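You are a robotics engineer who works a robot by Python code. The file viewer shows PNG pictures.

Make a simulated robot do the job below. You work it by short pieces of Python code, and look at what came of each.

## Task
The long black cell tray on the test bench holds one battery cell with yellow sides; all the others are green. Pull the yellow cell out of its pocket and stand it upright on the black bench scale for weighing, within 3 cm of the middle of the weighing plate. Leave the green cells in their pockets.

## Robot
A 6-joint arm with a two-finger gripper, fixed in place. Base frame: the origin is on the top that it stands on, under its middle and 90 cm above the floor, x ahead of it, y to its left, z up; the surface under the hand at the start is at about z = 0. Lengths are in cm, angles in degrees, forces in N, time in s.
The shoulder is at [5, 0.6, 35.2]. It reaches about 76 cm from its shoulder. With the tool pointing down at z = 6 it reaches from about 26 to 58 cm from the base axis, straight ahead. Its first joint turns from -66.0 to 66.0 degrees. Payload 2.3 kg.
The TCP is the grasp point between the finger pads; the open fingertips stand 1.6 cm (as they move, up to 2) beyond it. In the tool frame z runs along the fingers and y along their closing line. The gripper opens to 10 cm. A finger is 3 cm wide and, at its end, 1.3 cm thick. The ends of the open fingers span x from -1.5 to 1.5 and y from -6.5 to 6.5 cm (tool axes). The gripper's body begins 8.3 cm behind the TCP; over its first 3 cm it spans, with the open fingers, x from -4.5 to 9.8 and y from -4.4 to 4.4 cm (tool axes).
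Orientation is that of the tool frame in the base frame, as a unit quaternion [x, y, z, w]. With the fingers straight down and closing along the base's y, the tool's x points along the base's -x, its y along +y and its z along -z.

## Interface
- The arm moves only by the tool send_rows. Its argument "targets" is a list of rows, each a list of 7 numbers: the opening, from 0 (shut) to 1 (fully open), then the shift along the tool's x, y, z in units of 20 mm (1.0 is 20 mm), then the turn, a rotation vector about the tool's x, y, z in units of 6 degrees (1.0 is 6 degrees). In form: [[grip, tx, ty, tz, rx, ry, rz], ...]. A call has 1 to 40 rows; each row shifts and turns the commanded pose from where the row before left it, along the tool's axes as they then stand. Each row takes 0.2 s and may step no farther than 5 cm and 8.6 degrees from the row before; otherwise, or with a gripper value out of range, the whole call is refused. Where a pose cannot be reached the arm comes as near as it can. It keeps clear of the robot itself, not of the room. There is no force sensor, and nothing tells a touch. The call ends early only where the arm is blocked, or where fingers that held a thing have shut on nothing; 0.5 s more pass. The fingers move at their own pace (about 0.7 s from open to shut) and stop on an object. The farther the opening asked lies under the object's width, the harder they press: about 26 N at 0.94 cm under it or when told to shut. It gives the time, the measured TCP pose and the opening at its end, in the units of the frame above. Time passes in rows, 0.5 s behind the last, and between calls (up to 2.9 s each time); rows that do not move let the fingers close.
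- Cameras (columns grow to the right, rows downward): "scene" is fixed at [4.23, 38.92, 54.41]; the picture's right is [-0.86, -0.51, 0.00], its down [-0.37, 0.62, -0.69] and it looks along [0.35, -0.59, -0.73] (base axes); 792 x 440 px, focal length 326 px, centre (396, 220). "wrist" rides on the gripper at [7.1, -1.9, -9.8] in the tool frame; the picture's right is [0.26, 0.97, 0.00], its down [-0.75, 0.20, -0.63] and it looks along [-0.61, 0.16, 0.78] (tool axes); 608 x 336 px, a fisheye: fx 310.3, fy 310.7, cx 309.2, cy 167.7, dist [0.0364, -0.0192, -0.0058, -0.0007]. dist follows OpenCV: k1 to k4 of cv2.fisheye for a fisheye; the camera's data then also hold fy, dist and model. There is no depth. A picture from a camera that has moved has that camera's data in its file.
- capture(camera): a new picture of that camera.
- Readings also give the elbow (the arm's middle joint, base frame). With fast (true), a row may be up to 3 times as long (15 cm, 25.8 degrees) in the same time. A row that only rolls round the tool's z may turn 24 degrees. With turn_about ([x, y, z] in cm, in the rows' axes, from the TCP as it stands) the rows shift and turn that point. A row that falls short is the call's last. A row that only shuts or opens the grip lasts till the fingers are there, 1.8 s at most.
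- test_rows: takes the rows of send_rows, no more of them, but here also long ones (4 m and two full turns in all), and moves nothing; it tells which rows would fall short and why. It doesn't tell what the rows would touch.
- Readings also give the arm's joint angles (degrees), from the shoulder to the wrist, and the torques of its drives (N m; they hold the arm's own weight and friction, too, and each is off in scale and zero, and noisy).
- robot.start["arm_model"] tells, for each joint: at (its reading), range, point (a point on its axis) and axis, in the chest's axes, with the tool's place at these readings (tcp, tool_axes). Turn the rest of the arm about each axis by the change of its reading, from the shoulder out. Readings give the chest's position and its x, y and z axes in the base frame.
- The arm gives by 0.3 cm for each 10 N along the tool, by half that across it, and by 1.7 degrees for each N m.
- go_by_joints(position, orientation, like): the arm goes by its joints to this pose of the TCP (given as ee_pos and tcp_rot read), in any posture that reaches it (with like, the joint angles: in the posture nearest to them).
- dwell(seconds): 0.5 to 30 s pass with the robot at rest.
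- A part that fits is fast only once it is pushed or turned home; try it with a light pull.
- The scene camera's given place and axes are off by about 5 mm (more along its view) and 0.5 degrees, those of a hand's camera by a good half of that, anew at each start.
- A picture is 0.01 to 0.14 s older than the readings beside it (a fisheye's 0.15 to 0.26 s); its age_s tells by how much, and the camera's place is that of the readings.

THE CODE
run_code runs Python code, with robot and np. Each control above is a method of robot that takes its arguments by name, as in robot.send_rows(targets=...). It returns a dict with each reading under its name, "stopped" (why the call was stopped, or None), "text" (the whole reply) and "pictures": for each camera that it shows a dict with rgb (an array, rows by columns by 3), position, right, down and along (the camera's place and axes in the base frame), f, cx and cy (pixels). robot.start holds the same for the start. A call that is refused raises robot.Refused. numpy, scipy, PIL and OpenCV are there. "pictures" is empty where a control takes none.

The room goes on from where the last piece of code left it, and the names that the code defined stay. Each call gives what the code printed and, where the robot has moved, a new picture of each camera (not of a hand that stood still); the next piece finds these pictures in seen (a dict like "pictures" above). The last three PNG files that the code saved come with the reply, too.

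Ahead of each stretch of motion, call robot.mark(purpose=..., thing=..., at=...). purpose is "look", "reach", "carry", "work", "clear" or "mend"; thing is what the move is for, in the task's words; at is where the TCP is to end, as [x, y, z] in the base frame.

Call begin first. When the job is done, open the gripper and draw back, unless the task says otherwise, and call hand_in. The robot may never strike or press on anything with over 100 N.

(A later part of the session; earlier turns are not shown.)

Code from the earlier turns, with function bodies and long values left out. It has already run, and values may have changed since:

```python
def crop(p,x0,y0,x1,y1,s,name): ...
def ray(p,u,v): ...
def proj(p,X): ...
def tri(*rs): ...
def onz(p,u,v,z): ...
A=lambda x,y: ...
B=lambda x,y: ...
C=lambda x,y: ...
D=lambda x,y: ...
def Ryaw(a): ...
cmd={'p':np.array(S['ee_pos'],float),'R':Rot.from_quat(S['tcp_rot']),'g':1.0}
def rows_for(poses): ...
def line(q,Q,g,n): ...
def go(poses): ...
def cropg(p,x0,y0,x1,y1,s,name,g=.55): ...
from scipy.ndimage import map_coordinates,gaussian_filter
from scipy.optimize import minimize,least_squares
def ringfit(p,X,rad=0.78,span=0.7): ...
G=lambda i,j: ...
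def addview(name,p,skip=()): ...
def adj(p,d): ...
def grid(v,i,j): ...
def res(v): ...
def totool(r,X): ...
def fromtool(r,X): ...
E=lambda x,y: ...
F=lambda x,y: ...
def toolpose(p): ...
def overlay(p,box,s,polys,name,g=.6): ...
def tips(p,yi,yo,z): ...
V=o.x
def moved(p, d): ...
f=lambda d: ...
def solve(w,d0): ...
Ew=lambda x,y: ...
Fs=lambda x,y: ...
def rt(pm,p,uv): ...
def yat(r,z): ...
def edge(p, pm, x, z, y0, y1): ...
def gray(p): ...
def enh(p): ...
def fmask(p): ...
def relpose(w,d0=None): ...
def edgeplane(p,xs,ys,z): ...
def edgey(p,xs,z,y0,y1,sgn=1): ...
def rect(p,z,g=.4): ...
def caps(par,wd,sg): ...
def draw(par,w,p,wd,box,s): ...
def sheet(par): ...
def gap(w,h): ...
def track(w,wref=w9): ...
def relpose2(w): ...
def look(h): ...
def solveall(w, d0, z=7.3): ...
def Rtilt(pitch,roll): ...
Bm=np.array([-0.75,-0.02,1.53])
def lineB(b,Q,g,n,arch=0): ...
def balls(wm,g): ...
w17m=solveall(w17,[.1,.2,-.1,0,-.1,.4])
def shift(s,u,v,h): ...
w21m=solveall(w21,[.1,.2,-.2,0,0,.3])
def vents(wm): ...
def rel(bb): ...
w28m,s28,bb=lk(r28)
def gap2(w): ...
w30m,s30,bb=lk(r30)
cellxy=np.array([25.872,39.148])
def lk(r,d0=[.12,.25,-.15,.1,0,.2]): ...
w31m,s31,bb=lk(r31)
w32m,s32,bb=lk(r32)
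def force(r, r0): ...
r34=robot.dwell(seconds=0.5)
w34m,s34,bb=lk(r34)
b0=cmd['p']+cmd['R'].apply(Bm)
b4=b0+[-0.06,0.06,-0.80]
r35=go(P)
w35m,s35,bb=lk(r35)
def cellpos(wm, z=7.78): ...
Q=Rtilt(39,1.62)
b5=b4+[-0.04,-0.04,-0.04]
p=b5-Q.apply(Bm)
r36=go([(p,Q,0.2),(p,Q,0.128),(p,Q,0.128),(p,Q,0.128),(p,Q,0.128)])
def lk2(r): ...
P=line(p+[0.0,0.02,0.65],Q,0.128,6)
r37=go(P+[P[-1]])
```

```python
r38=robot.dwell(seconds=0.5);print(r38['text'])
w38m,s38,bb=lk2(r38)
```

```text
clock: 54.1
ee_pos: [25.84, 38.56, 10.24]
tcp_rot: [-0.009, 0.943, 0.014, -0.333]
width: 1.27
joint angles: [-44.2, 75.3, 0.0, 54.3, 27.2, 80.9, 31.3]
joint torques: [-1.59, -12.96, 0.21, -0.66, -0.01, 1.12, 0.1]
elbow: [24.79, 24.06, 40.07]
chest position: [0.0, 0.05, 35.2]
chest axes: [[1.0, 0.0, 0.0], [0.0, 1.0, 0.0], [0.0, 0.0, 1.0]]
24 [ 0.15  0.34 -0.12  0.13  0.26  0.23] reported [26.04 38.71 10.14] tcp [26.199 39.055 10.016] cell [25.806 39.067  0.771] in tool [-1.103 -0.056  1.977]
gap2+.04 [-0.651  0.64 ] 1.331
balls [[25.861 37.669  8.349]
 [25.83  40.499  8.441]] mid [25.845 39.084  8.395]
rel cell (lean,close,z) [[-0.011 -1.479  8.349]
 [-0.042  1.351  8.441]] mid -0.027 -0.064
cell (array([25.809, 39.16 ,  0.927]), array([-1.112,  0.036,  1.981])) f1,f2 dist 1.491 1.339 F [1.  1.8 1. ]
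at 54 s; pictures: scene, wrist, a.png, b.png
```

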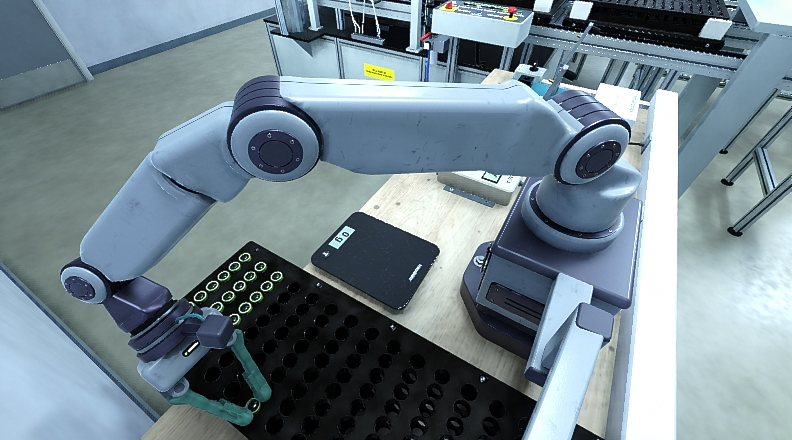

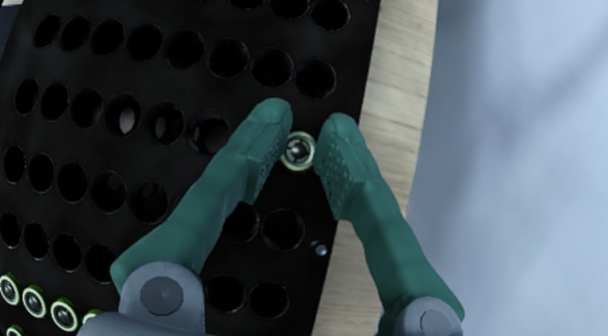

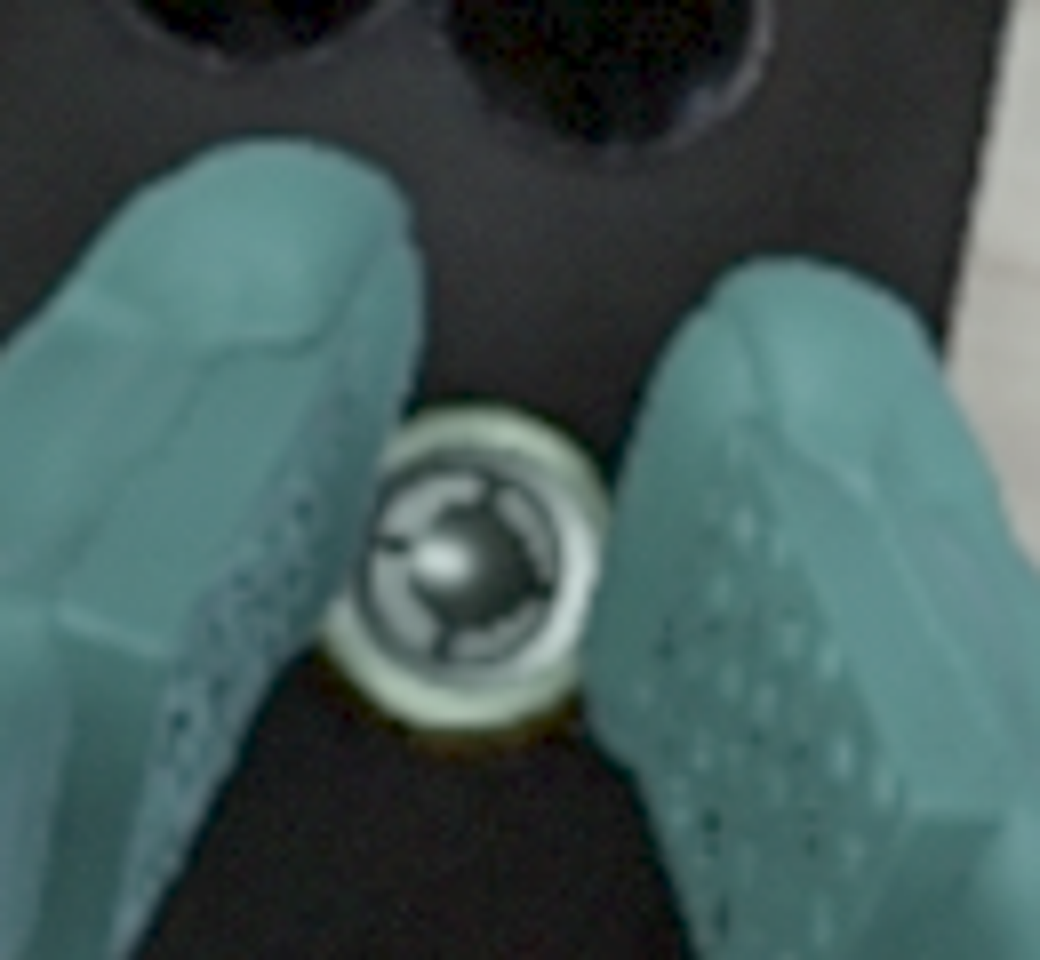

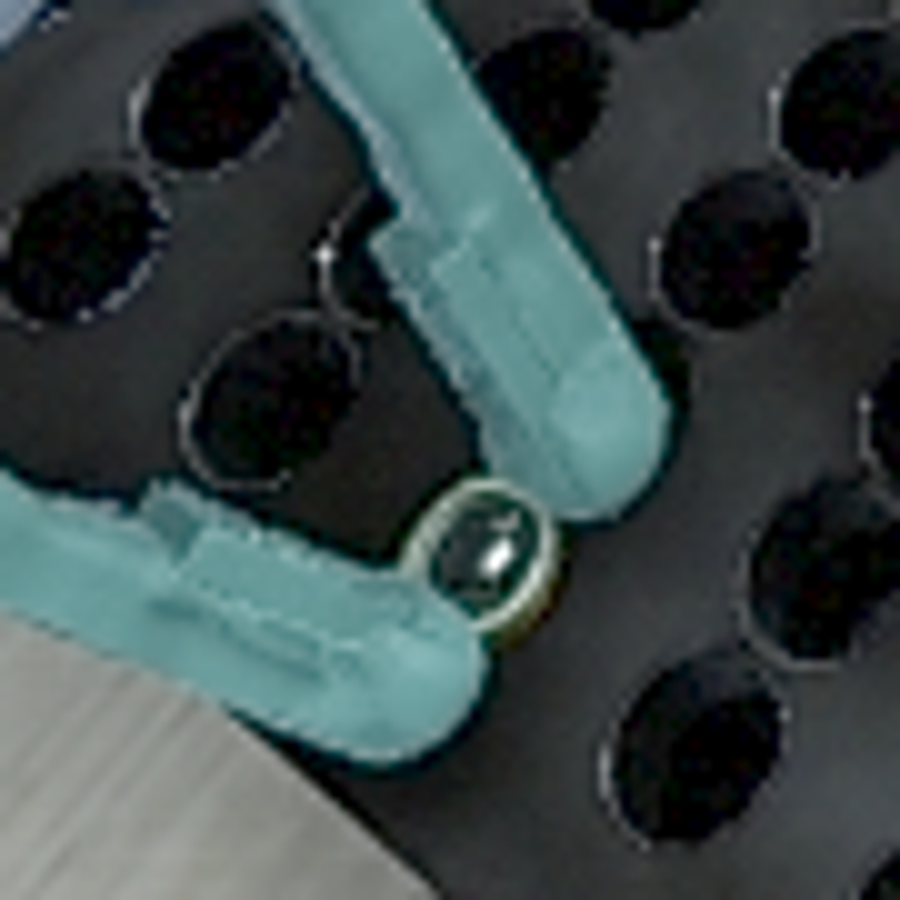

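```python
robot.mark(purpose="mend",thing="yellow cell",at=[float(x) for x in p])
P=[(cmd['p'].copy(),Q,0.22)]+[(a,b,0.22) for a,b,g in line(p+[-0.03,0,-0.05],Q,0.22,3)];P+=[P[-1]]
r39=go(P)
w39m,s39,bb=lk2(r39)
```

```text
clock: 55.4
ee_pos: [25.77, 38.54, 9.92]
tcp_rot: [-0.011, 0.942, 0.016, -0.336]
width: 2.11
joint angles: [-44.1, 75.6, 0.0, 54.4, 27.5, 80.7, 30.7]
joint torques: [-0.09, -6.79, 0.13, -1.12, -0.49, -2.01, 0.2]
elbow: [24.6, 24.12, 40.02]
joints allow a turn about the tool's z of: [140.0, -200.0]
chest position: [0.0, 0.05, 35.2]
chest axes: [[1.0, 0.0, 0.0001], [0.0, 1.0, 0.0001], [-0.0001, -0.0001, 1.0]]
stopped None cmd [25.87       38.55564704  9.49096156]
22 [ 0.05  0.37 -0.17 -0.01  0.3   0.14] reported [26.01 38.68  9.95] tcp [26.062 39.049  9.775] cell [25.804 39.116  0.786] in tool [-1.064 -0.003  1.702]
gap2+.04 [-1.088  1.049] 2.178
balls [[25.683 37.248  8.037]
 [25.639 40.923  8.174]] mid [25.661 39.086  8.106]
rel cell (lean,close,z) [[-0.189 -1.9    8.037]
 [-0.233  1.775  8.174]] mid -0.211 -0.062
cell (array([25.803, 39.171,  0.926]), array([-1.069,  0.051,  1.708])) f1,f2 dist 1.923 1.752 F [-4.1 -3.2 15.8]
at 55 s; pictures: scene, wrist, a.png, b.png
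```

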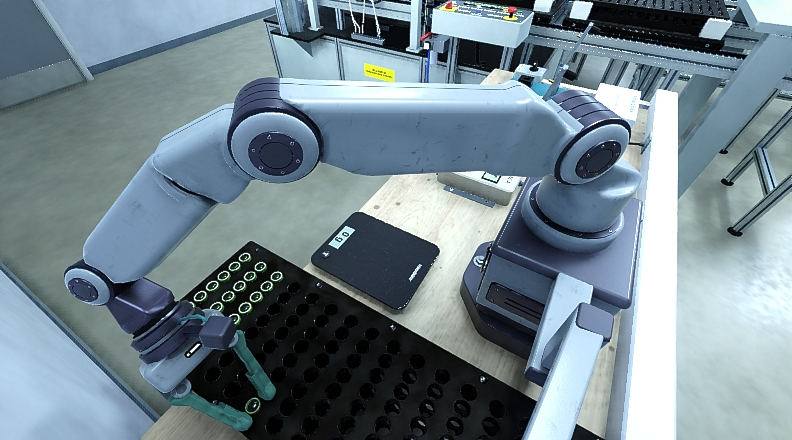

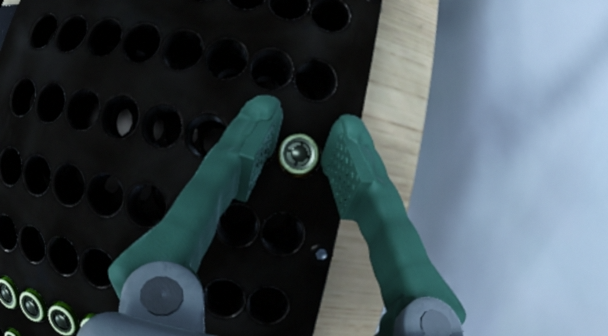

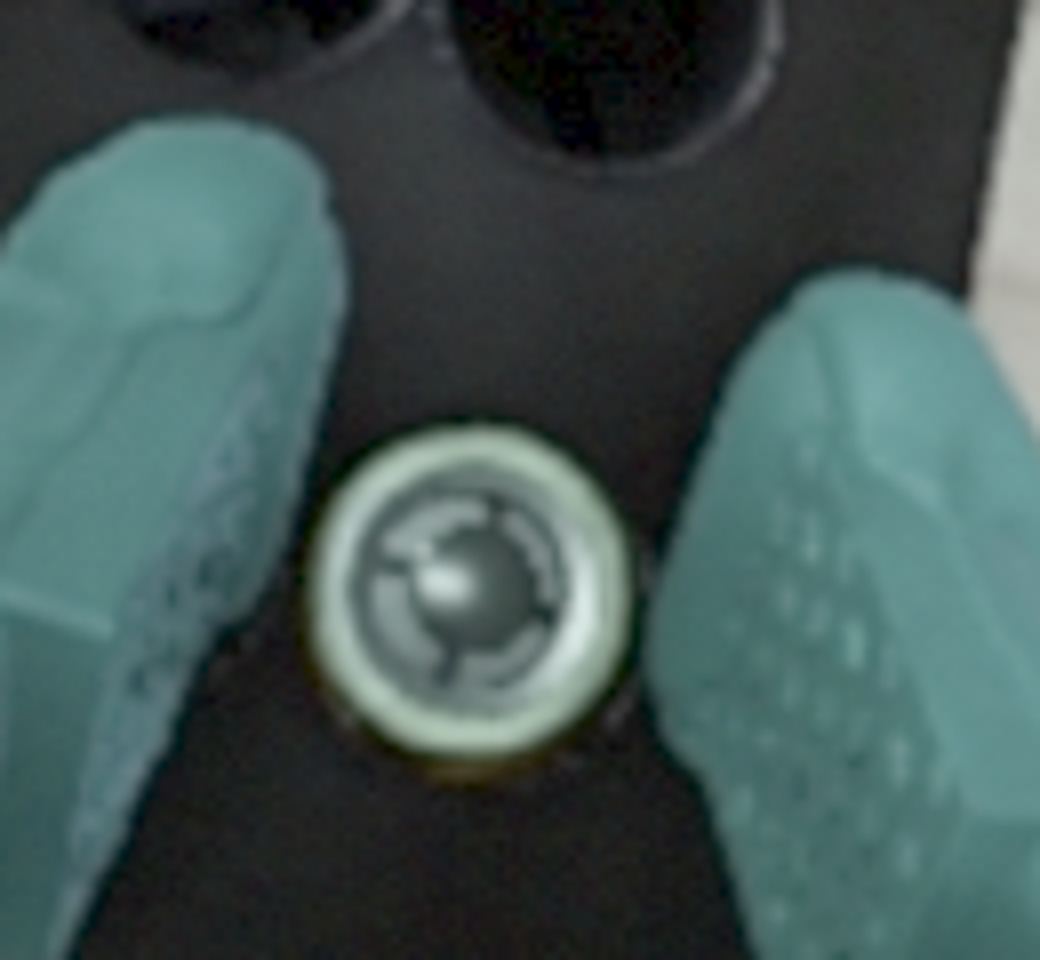

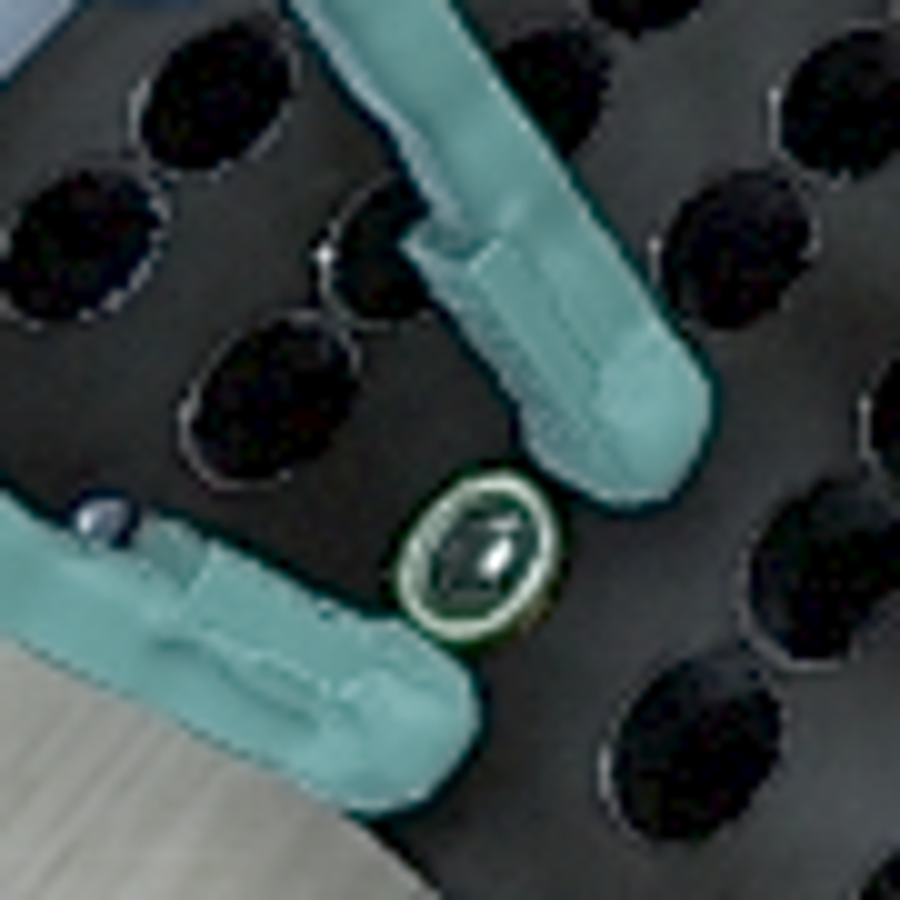

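```python
p=cmd['p'].copy()
r40=go([(p,Q,0.128)]*4)
w40m,s40,bb=lk2(r40)
```

```text
clock: 56.6
ee_pos: [25.79, 38.59, 9.91]
tcp_rot: [-0.01, 0.942, 0.016, -0.336]
width: 1.73
joint angles: [-44.2, 75.8, 0.0, 54.0, 27.5, 80.9, 30.9]
joint torques: [-0.26, -8.58, 0.16, -0.81, -0.6, -1.0, 0.1]
elbow: [24.6, 24.12, 40.02]
joints allow a turn about the tool's z of: [140.0, -200.0]
chest position: [0.0, 0.05, 35.2]
chest axes: [[1.0, 0.0, 0.0001], [0.0, 1.0, 0.0001], [-0.0001, -0.0001, 1.0]]
stopped None cmd [25.87       38.55564704  9.49096156]
23 [ 0.13  0.31 -0.11  0.1   0.19  0.26] reported [25.93 38.79  9.83] tcp [26.065 39.105  9.726] cell [25.812 39.095  0.766] in tool [-1.034 -0.08   1.66 ]
gap2+.04 [-0.815  0.797] 1.651
balls [[25.711 37.567  8.026]
 [25.666 40.715  8.144]] mid [25.689 39.141  8.085]
rel cell (lean,close,z) [[-0.161 -1.581  8.026]
 [-0.206  1.567  8.144]] mid -0.183 -0.007
cell (array([25.812, 39.154,  0.925]), array([-1.039, -0.02 ,  1.666])) f1,f2 dist 1.587 1.561 F [-2.8 -0.7 11.6]
at 57 s; pictures: scene, wrist, a.png, b.png
```

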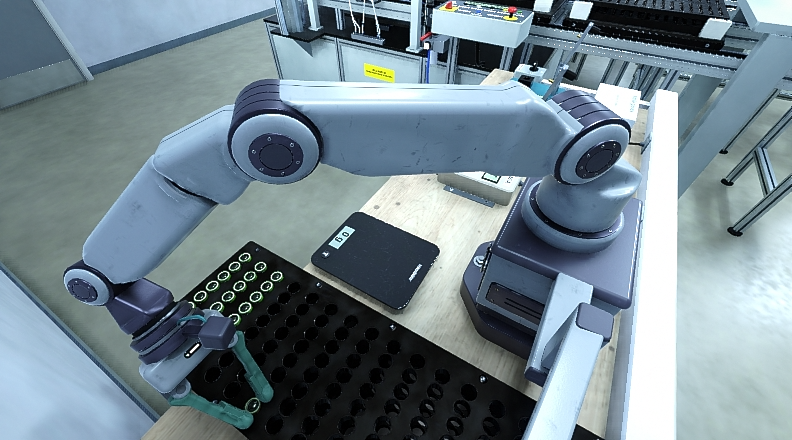

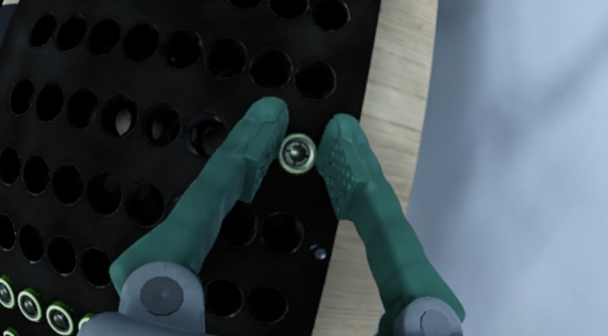

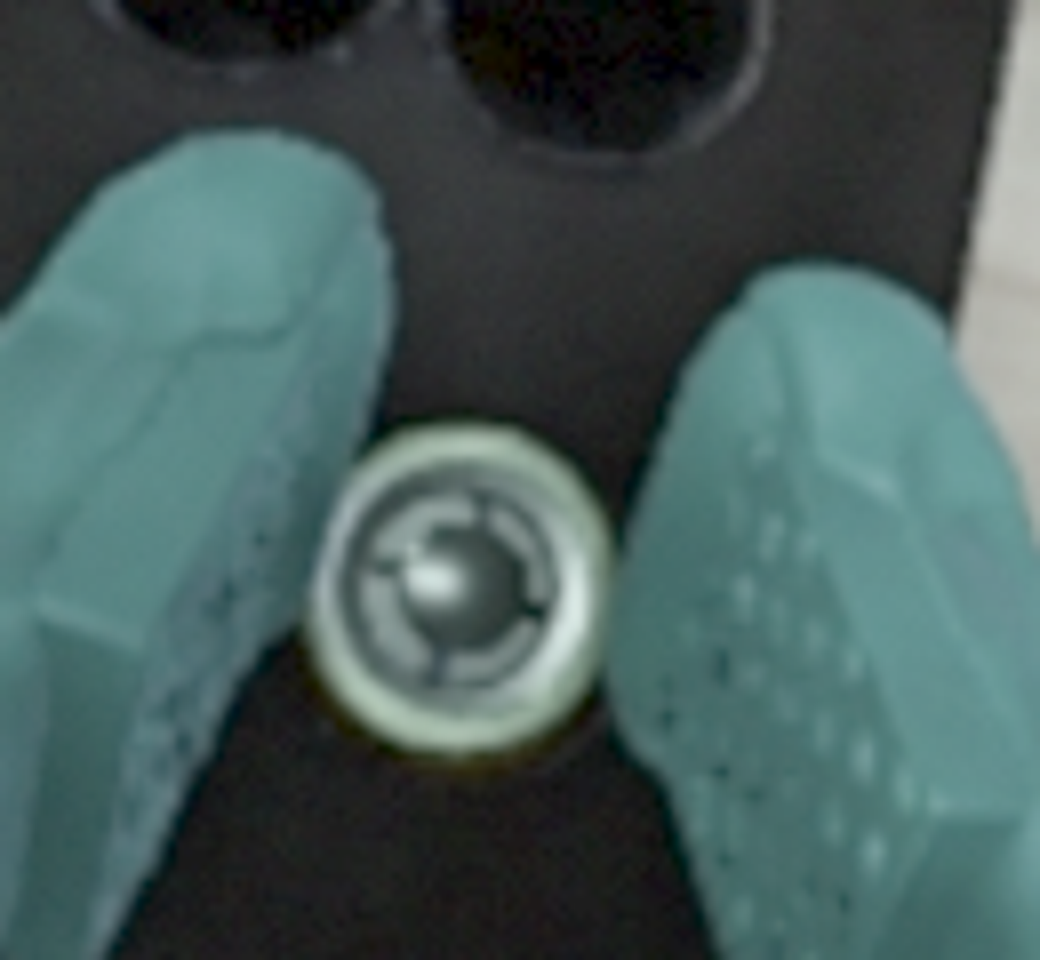

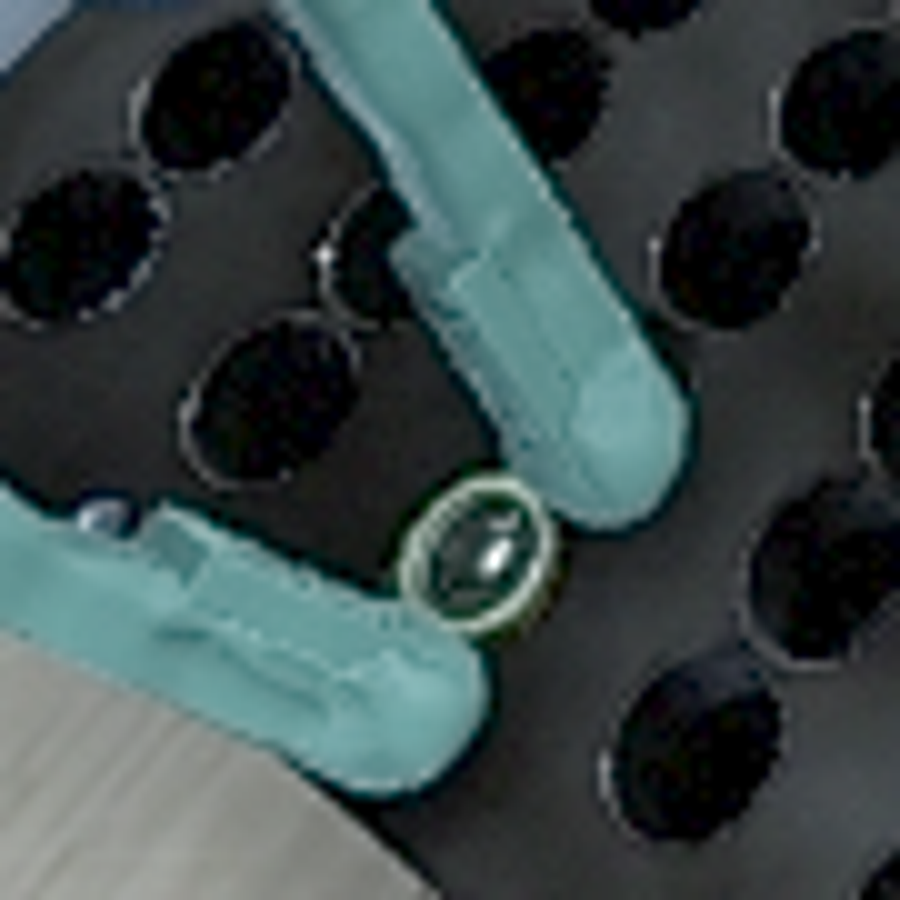

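```python
robot.mark(purpose="work",thing="yellow cell",at=[25.85,38.7,18.5])
P=[]
for z in (.1,.22,.35,.47,.6,.73,.87,1.0,1.1,1.1,1.1):
    s=min(1,z/.6);P.append((p+[-0.03*s,0.16*s,z],Q,0.128 if z<.7 else 0.095))
r41=go(P)
w41m,s41,bb=lk2(r41)
```

```text
clock: 58.9
ee_pos: [25.77, 38.61, 10.56]
tcp_rot: [-0.01, 0.942, 0.013, -0.334]
width: 0.93
joint angles: [-44.3, 74.8, 0.0, 54.7, 27.4, 81.1, 31.3]
joint torques: [-1.59, -13.69, 0.08, -1.56, 0.34, 0.9, 0.0]
elbow: [24.49, 23.82, 40.41]
joints allow a turn about the tool's z of: [140.0, -200.0]
chest position: [0.0, 0.05, 35.2]
chest axes: [[1.0, 0.0, 0.0], [0.0, 1.0, 0.0], [0.0, 0.0, 1.0]]
stopped None cmd [25.84       38.71564704 10.59096156]
22 [ 0.16  0.27 -0.16  0.08  0.3   0.14] reported [25.85 38.89 10.48] tcp [26.008 39.165 10.319] cell [25.815 39.107  0.804] in tool [-1.454 -0.143  2.08 ]
gap2+.04 [-0.463  0.471] 0.974
balls [[25.686 37.959  8.682]
 [25.654 40.431  8.767]] mid [25.67  39.195  8.724]
rel cell (lean,close,z) [[-0.186 -1.189  8.682]
 [-0.218  1.283  8.767]] mid -0.202 0.047
cell (array([25.81 , 39.239,  0.924]), array([-1.457, -0.011,  2.09 ])) f1,f2 dist 1.28 1.192 F [-0.1  0.  -0.4]
at 59 s; pictures: scene, wrist, a.png, b.png
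```

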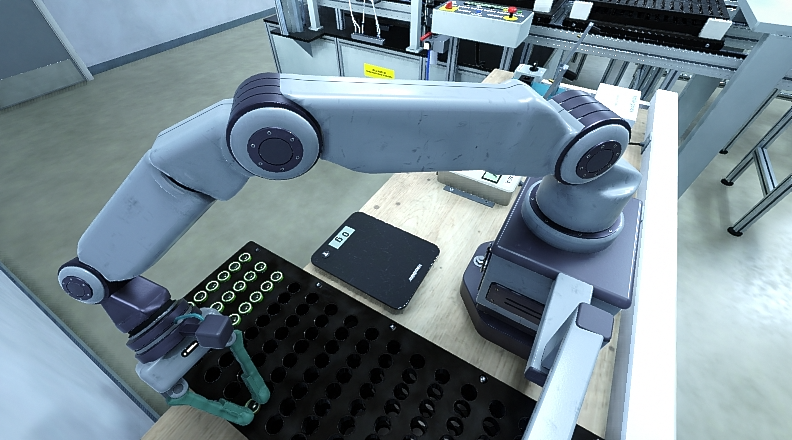

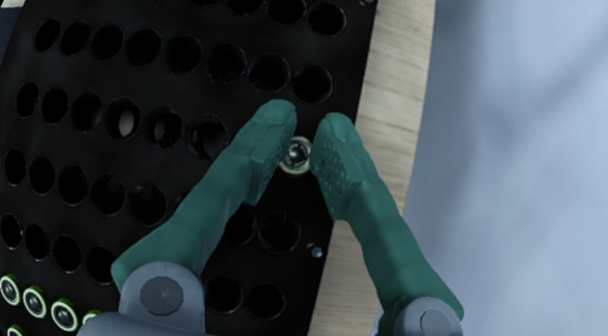

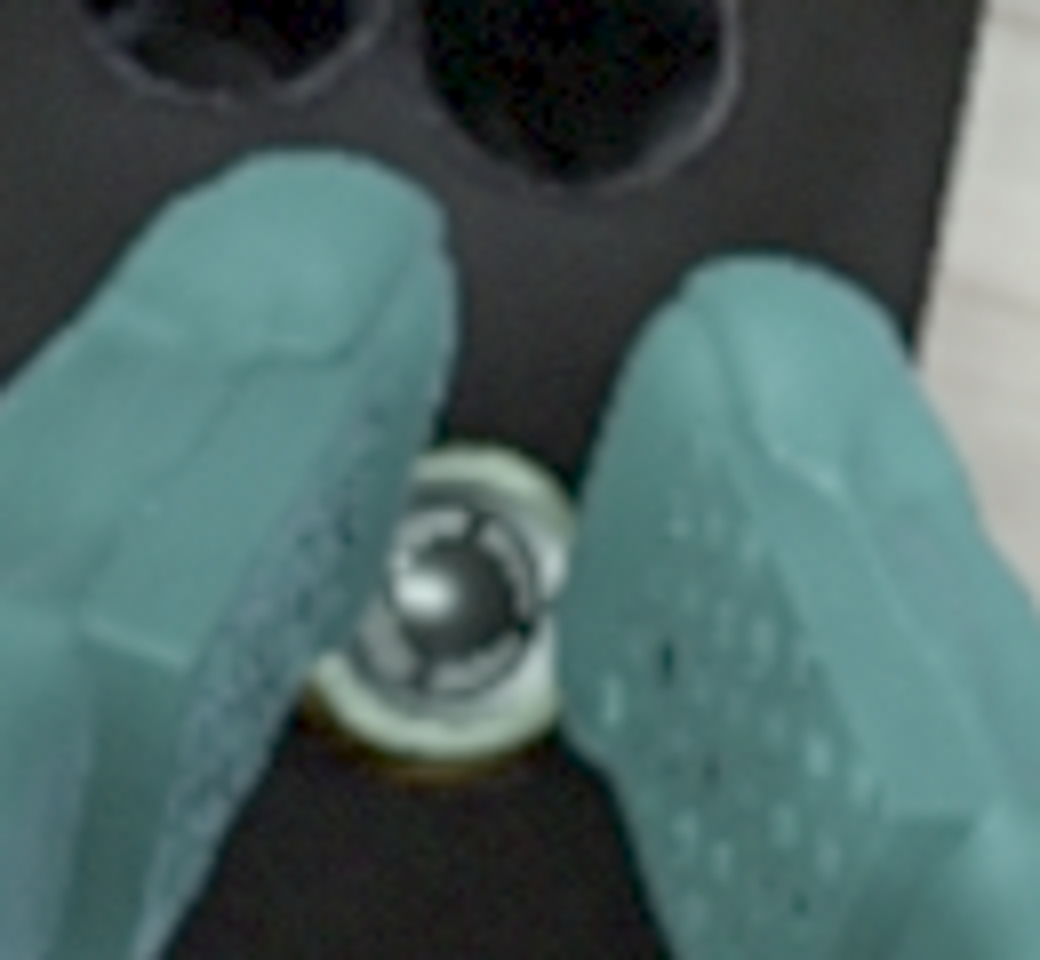

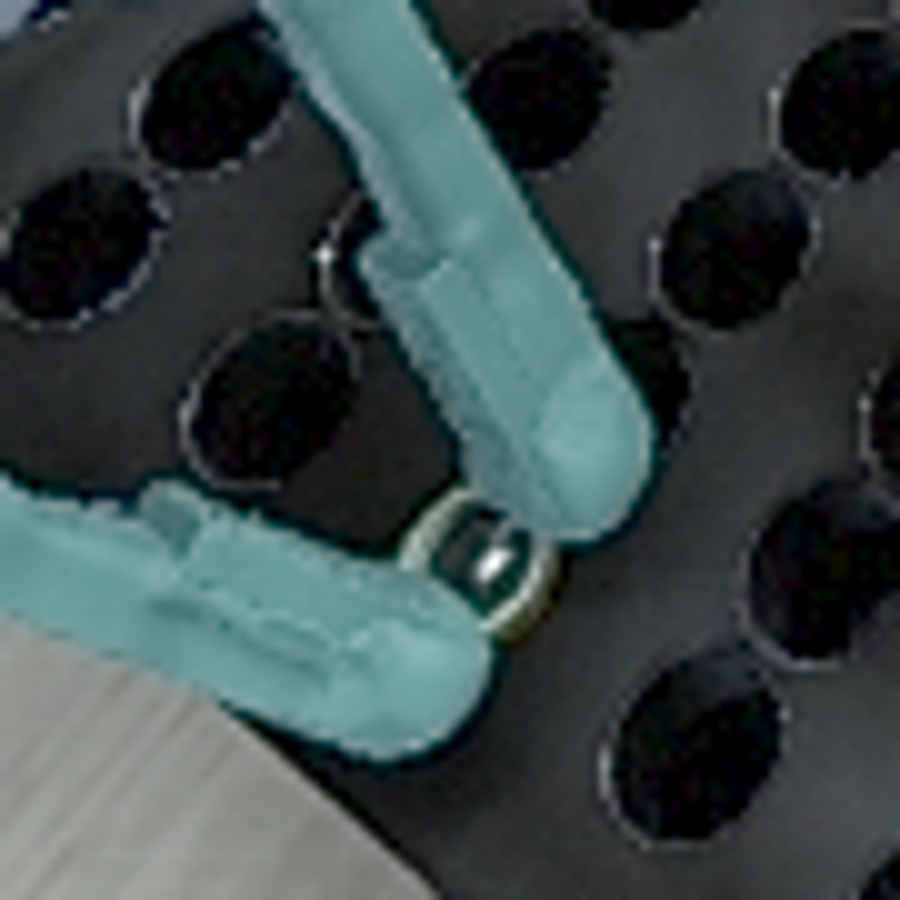

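```python
robot.mark(purpose="mend",thing="yellow cell",at=[float(x) for x in p])
p=p+[0.02,0,0]
P=[((cmd['p']*[0,0,1]+p*[1,1,0]),Q,0.225)];z0=cmd['p'][2]
P+=[(np.r_[p[:2],z0+(p[2]-z0)*s],Q,0.225) for s in(.35,.8,1,1)]+[(p,Q,0.135)]*4
r42=go(P)
w42m,s42,bb=lk2(r42)
```

```text
clock: 61.0
ee_pos: [25.96, 38.52, 9.96]
tcp_rot: [-0.008, 0.941, 0.016, -0.337]
width: 1.71
joint angles: [-44.0, 76.0, 0.0, 53.6, 27.7, 81.1, 31.1]
joint torques: [-0.38, -7.58, 0.15, -0.83, -0.64, -1.6, 0.11]
elbow: [24.9, 23.96, 39.75]
joints allow a turn about the tool's z of: [140.0, -200.0]
chest position: [0.0, 0.05, 35.2]
chest axes: [[1.0, 0.0, 0.0001], [0.0, 1.0, 0.0001], [-0.0001, -0.0001, 1.0]]
stopped None cmd [25.89       38.55564704  9.49096156]
23 [ 0.06  0.45 -0.12  0.22  0.32  0.33] reported [26.13 38.66  9.86] tcp [26.194 39.107  9.745] cell [25.816 39.104  0.77 ] in tool [-0.957 -0.076  1.749]
gap2+.04 [-0.828  0.799] 1.667
balls [[25.82  37.566  8.043]
 [25.798 40.73   8.167]] mid [25.809 39.148  8.105]
rel cell (lean,close,z) [[-0.052 -1.582  8.043]
 [-0.074  1.582  8.167]] mid -0.063 0.0
cell (array([25.811, 39.167,  0.921]), array([-0.959, -0.014,  1.758])) f1,f2 dist 1.601 1.563 F [-3.3 -1.9 14.8]
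at 61 s; pictures: scene, wrist, a.png, b.png
```

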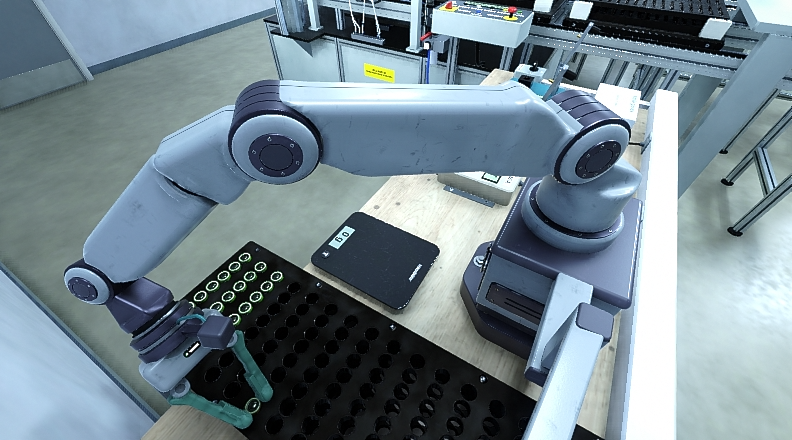

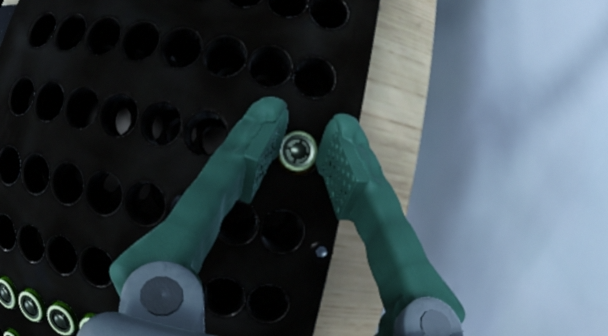

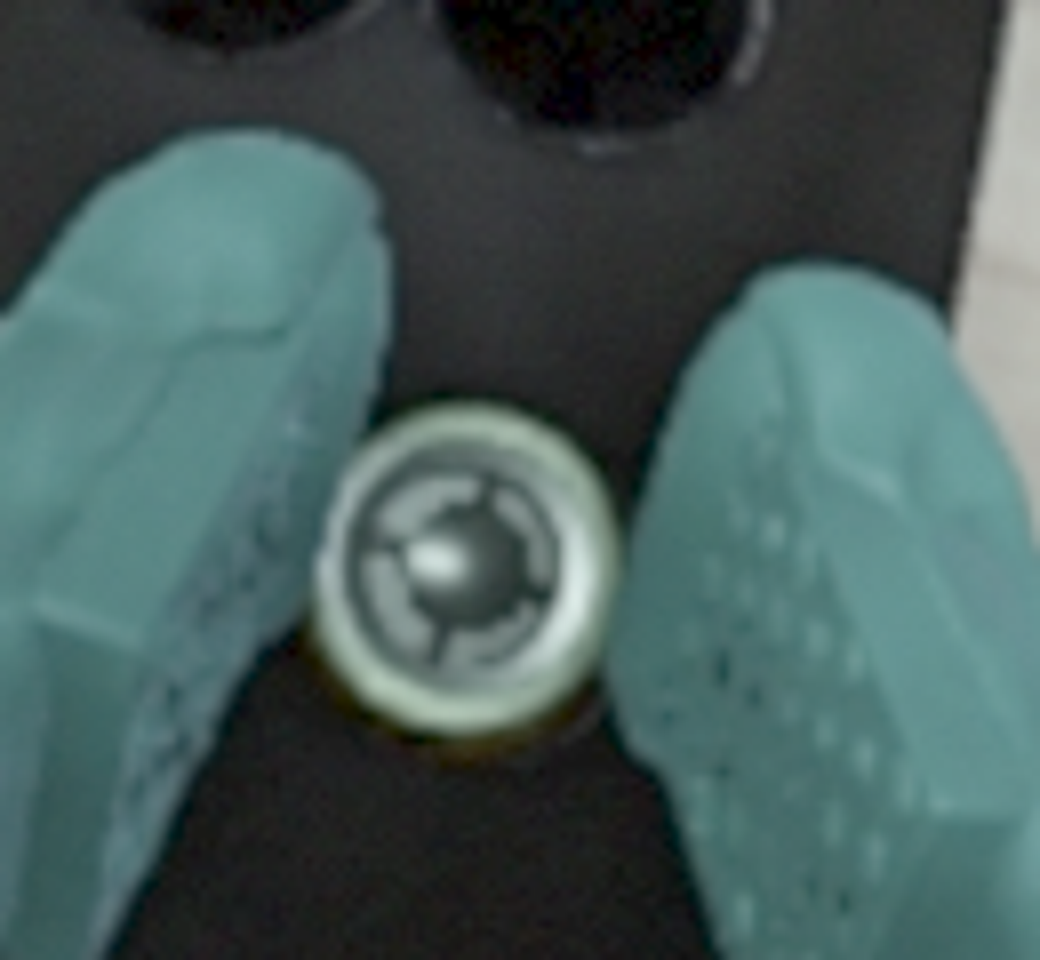

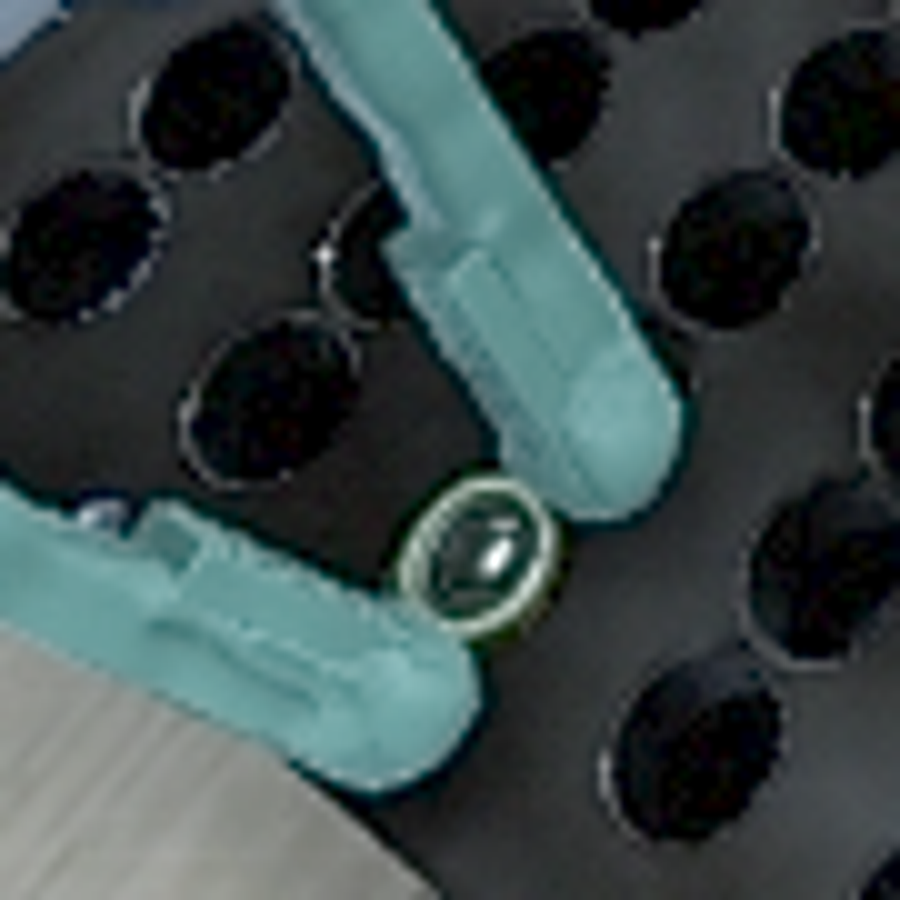

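```python
import inspect
wm,s,b=lk2(r42)
from PIL import Image
Image.fromarray(wm['rgb']).resize((1216,672),Image.LANCZOS).save('c.png')
```

```text
23 [ 0.06  0.45 -0.12  0.19  0.34  0.32] reported [26.13 38.66  9.86] tcp [26.197 39.11   9.743] cell [25.816 39.106  0.77 ] in tool [-0.955 -0.077  1.749]
gap2+.04 [-0.83   0.802] 1.672
balls [[25.822 37.566  8.042]
 [25.8   40.735  8.164]] mid [25.811 39.15   8.103]
rel cell (lean,close,z) [[-0.05  -1.582  8.042]
 [-0.072  1.587  8.164]] mid -0.061 0.002
cell (array([25.812, 39.17 ,  0.921]), array([-0.957, -0.013,  1.757])) f1,f2 dist 1.604 1.565 F [-3.3 -1.9 14.8]
at 61 s; pictures: a.png, b.png, c.png
```

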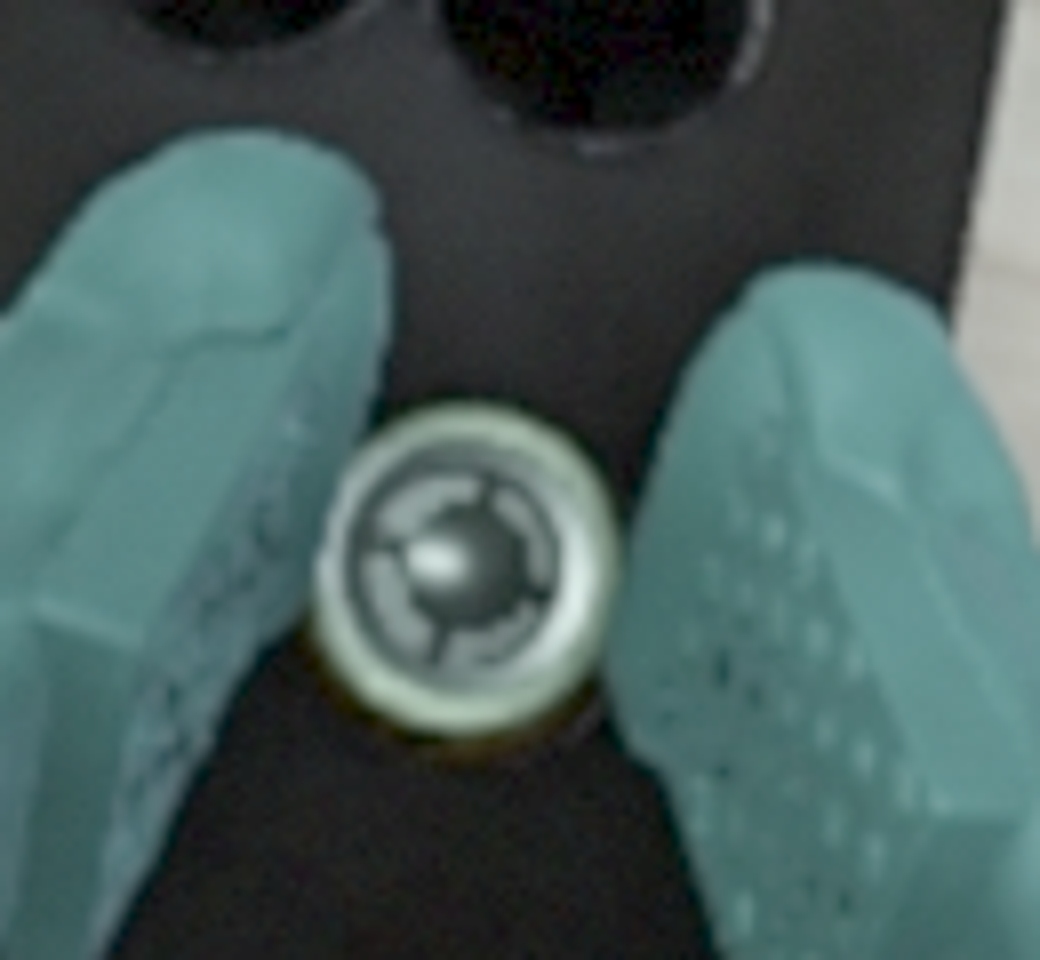

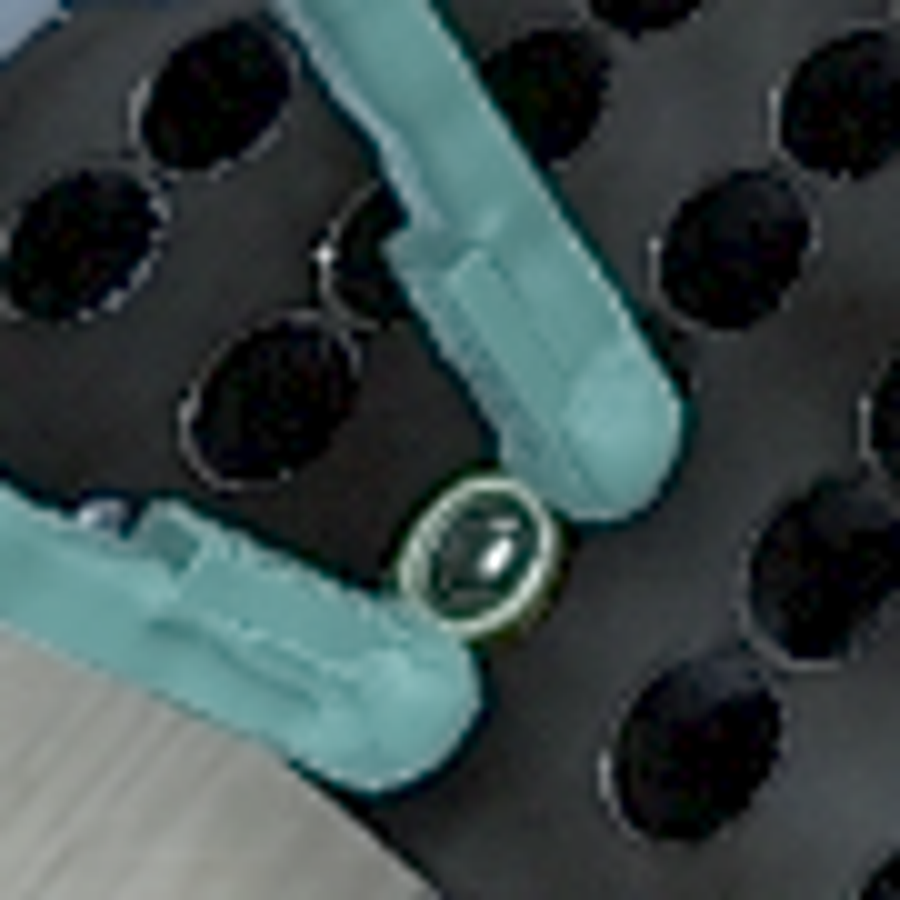

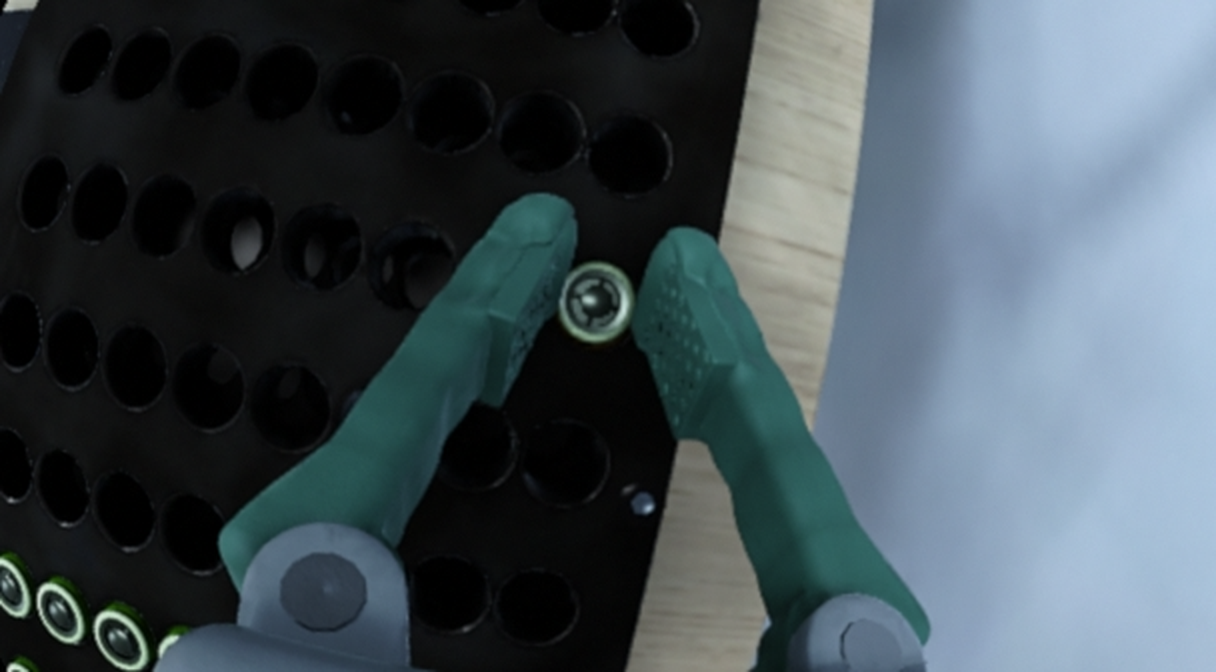

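```python
p=cmd['p'].copy();Q=cmd['R'];g=.135
c1=np.array([-.95,-.85,1.65])
poses=[(p+[0,.06,.30],Q,g),(p+[.02,.14,.8],Q,g),(p+[.03,.19,1.25],Q,g),(p+[.03,.68,1.12],Q,g)]
P1=poses[-1][0]+Q.apply(c1)
for ro in(-1.9,-5.4):
    Qi=Rtilt(39,ro);poses.append((P1-Qi.apply(c1),Qi,g))
for x in poses:print(x[0].round(3))
print(robot.test_rows(targets=rows_for(poses))['text'])
for ro in(-8,-10,-14,5,8,12):
    Qi=Rtilt(39,ro);print(ro,robot.test_rows(targets=rows_for([(P1-Qi.apply(c1),Qi,g)]))['text'])
```

```text
[25.89  38.616  9.791]
[25.91  38.696 10.291]
[25.92  38.746 10.741]
[25.92  39.236 10.611]
[25.92  39.351 10.558]
[25.92  39.462 10.499]
every row is in reach
-8 every row is in reach
-10 every row is in reach
-14 every row is in reach
5 every row is in reach
8 every row is in reach
12 every row is in reach
at 61 s; pictures: scene, wrist
```

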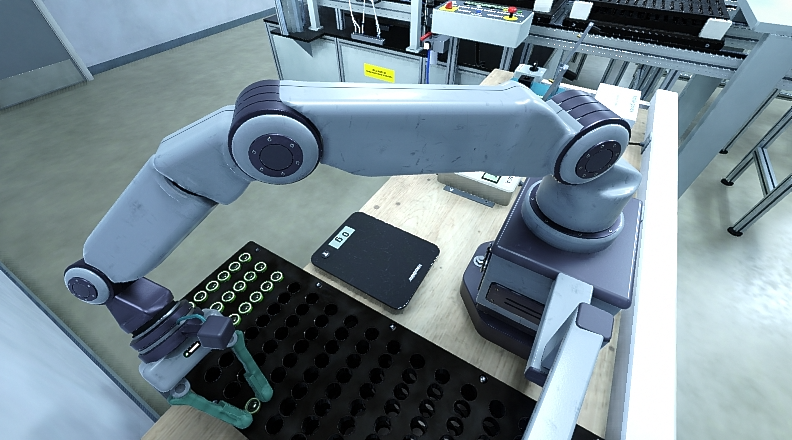

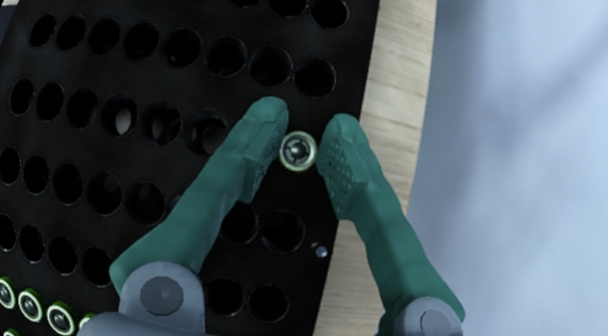

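```python
robot.mark(purpose='work',thing='yellow cell',at=[float(v) for v in poses[-1][0]])
r43=go(poses)
wm,s,b=lk2(r43)
```

```text
clock: 62.6
ee_pos: [25.92, 39.18, 10.62]
tcp_rot: [0.013, 0.941, -0.048, -0.335]
width: 1.71
joint angles: [-46.1, 80.6, 0.0, 41.0, 23.4, 91.2, 41.1]
joint torques: [-4.16, -13.98, 0.14, -2.39, 1.28, -0.84, -0.07]
elbow: [23.99, 25.14, 37.49]
joints allow a turn about the tool's z of: [130.0, -210.0]
chest position: [0.0, 0.05, 35.2]
chest axes: [[1.0, 0.0, 0.0], [0.0, 1.0, 0.0], [0.0, 0.0, 1.0]]
stopped None cmd [25.92       39.46230451 10.49934684]
26 [ 0.09  0.38 -0.24  1.2  -0.02  0.22] reported [26.07 39.24 10.6 ] tcp [26.167 39.617 10.356] cell [25.778 39.352  0.797] in tool [-1.33  -0.053  2.248]
gap2+.04 [-0.828  0.804] 1.672
balls [[25.814 37.88   8.847]
 [25.774 41.041  8.592]] mid [25.794 39.461  8.719]
rel cell (lean,close,z) [[-0.058 -1.268  8.847]
 [-0.098  1.893  8.592]] mid -0.078 0.313
cell (array([25.758, 39.416,  0.962]), array([-1.316,  0.011,  2.261])) f1,f2 dist 1.536 1.625 F [ 0.5 -7.7  5.5]
at 63 s; pictures: scene, wrist, a.png, b.png
```

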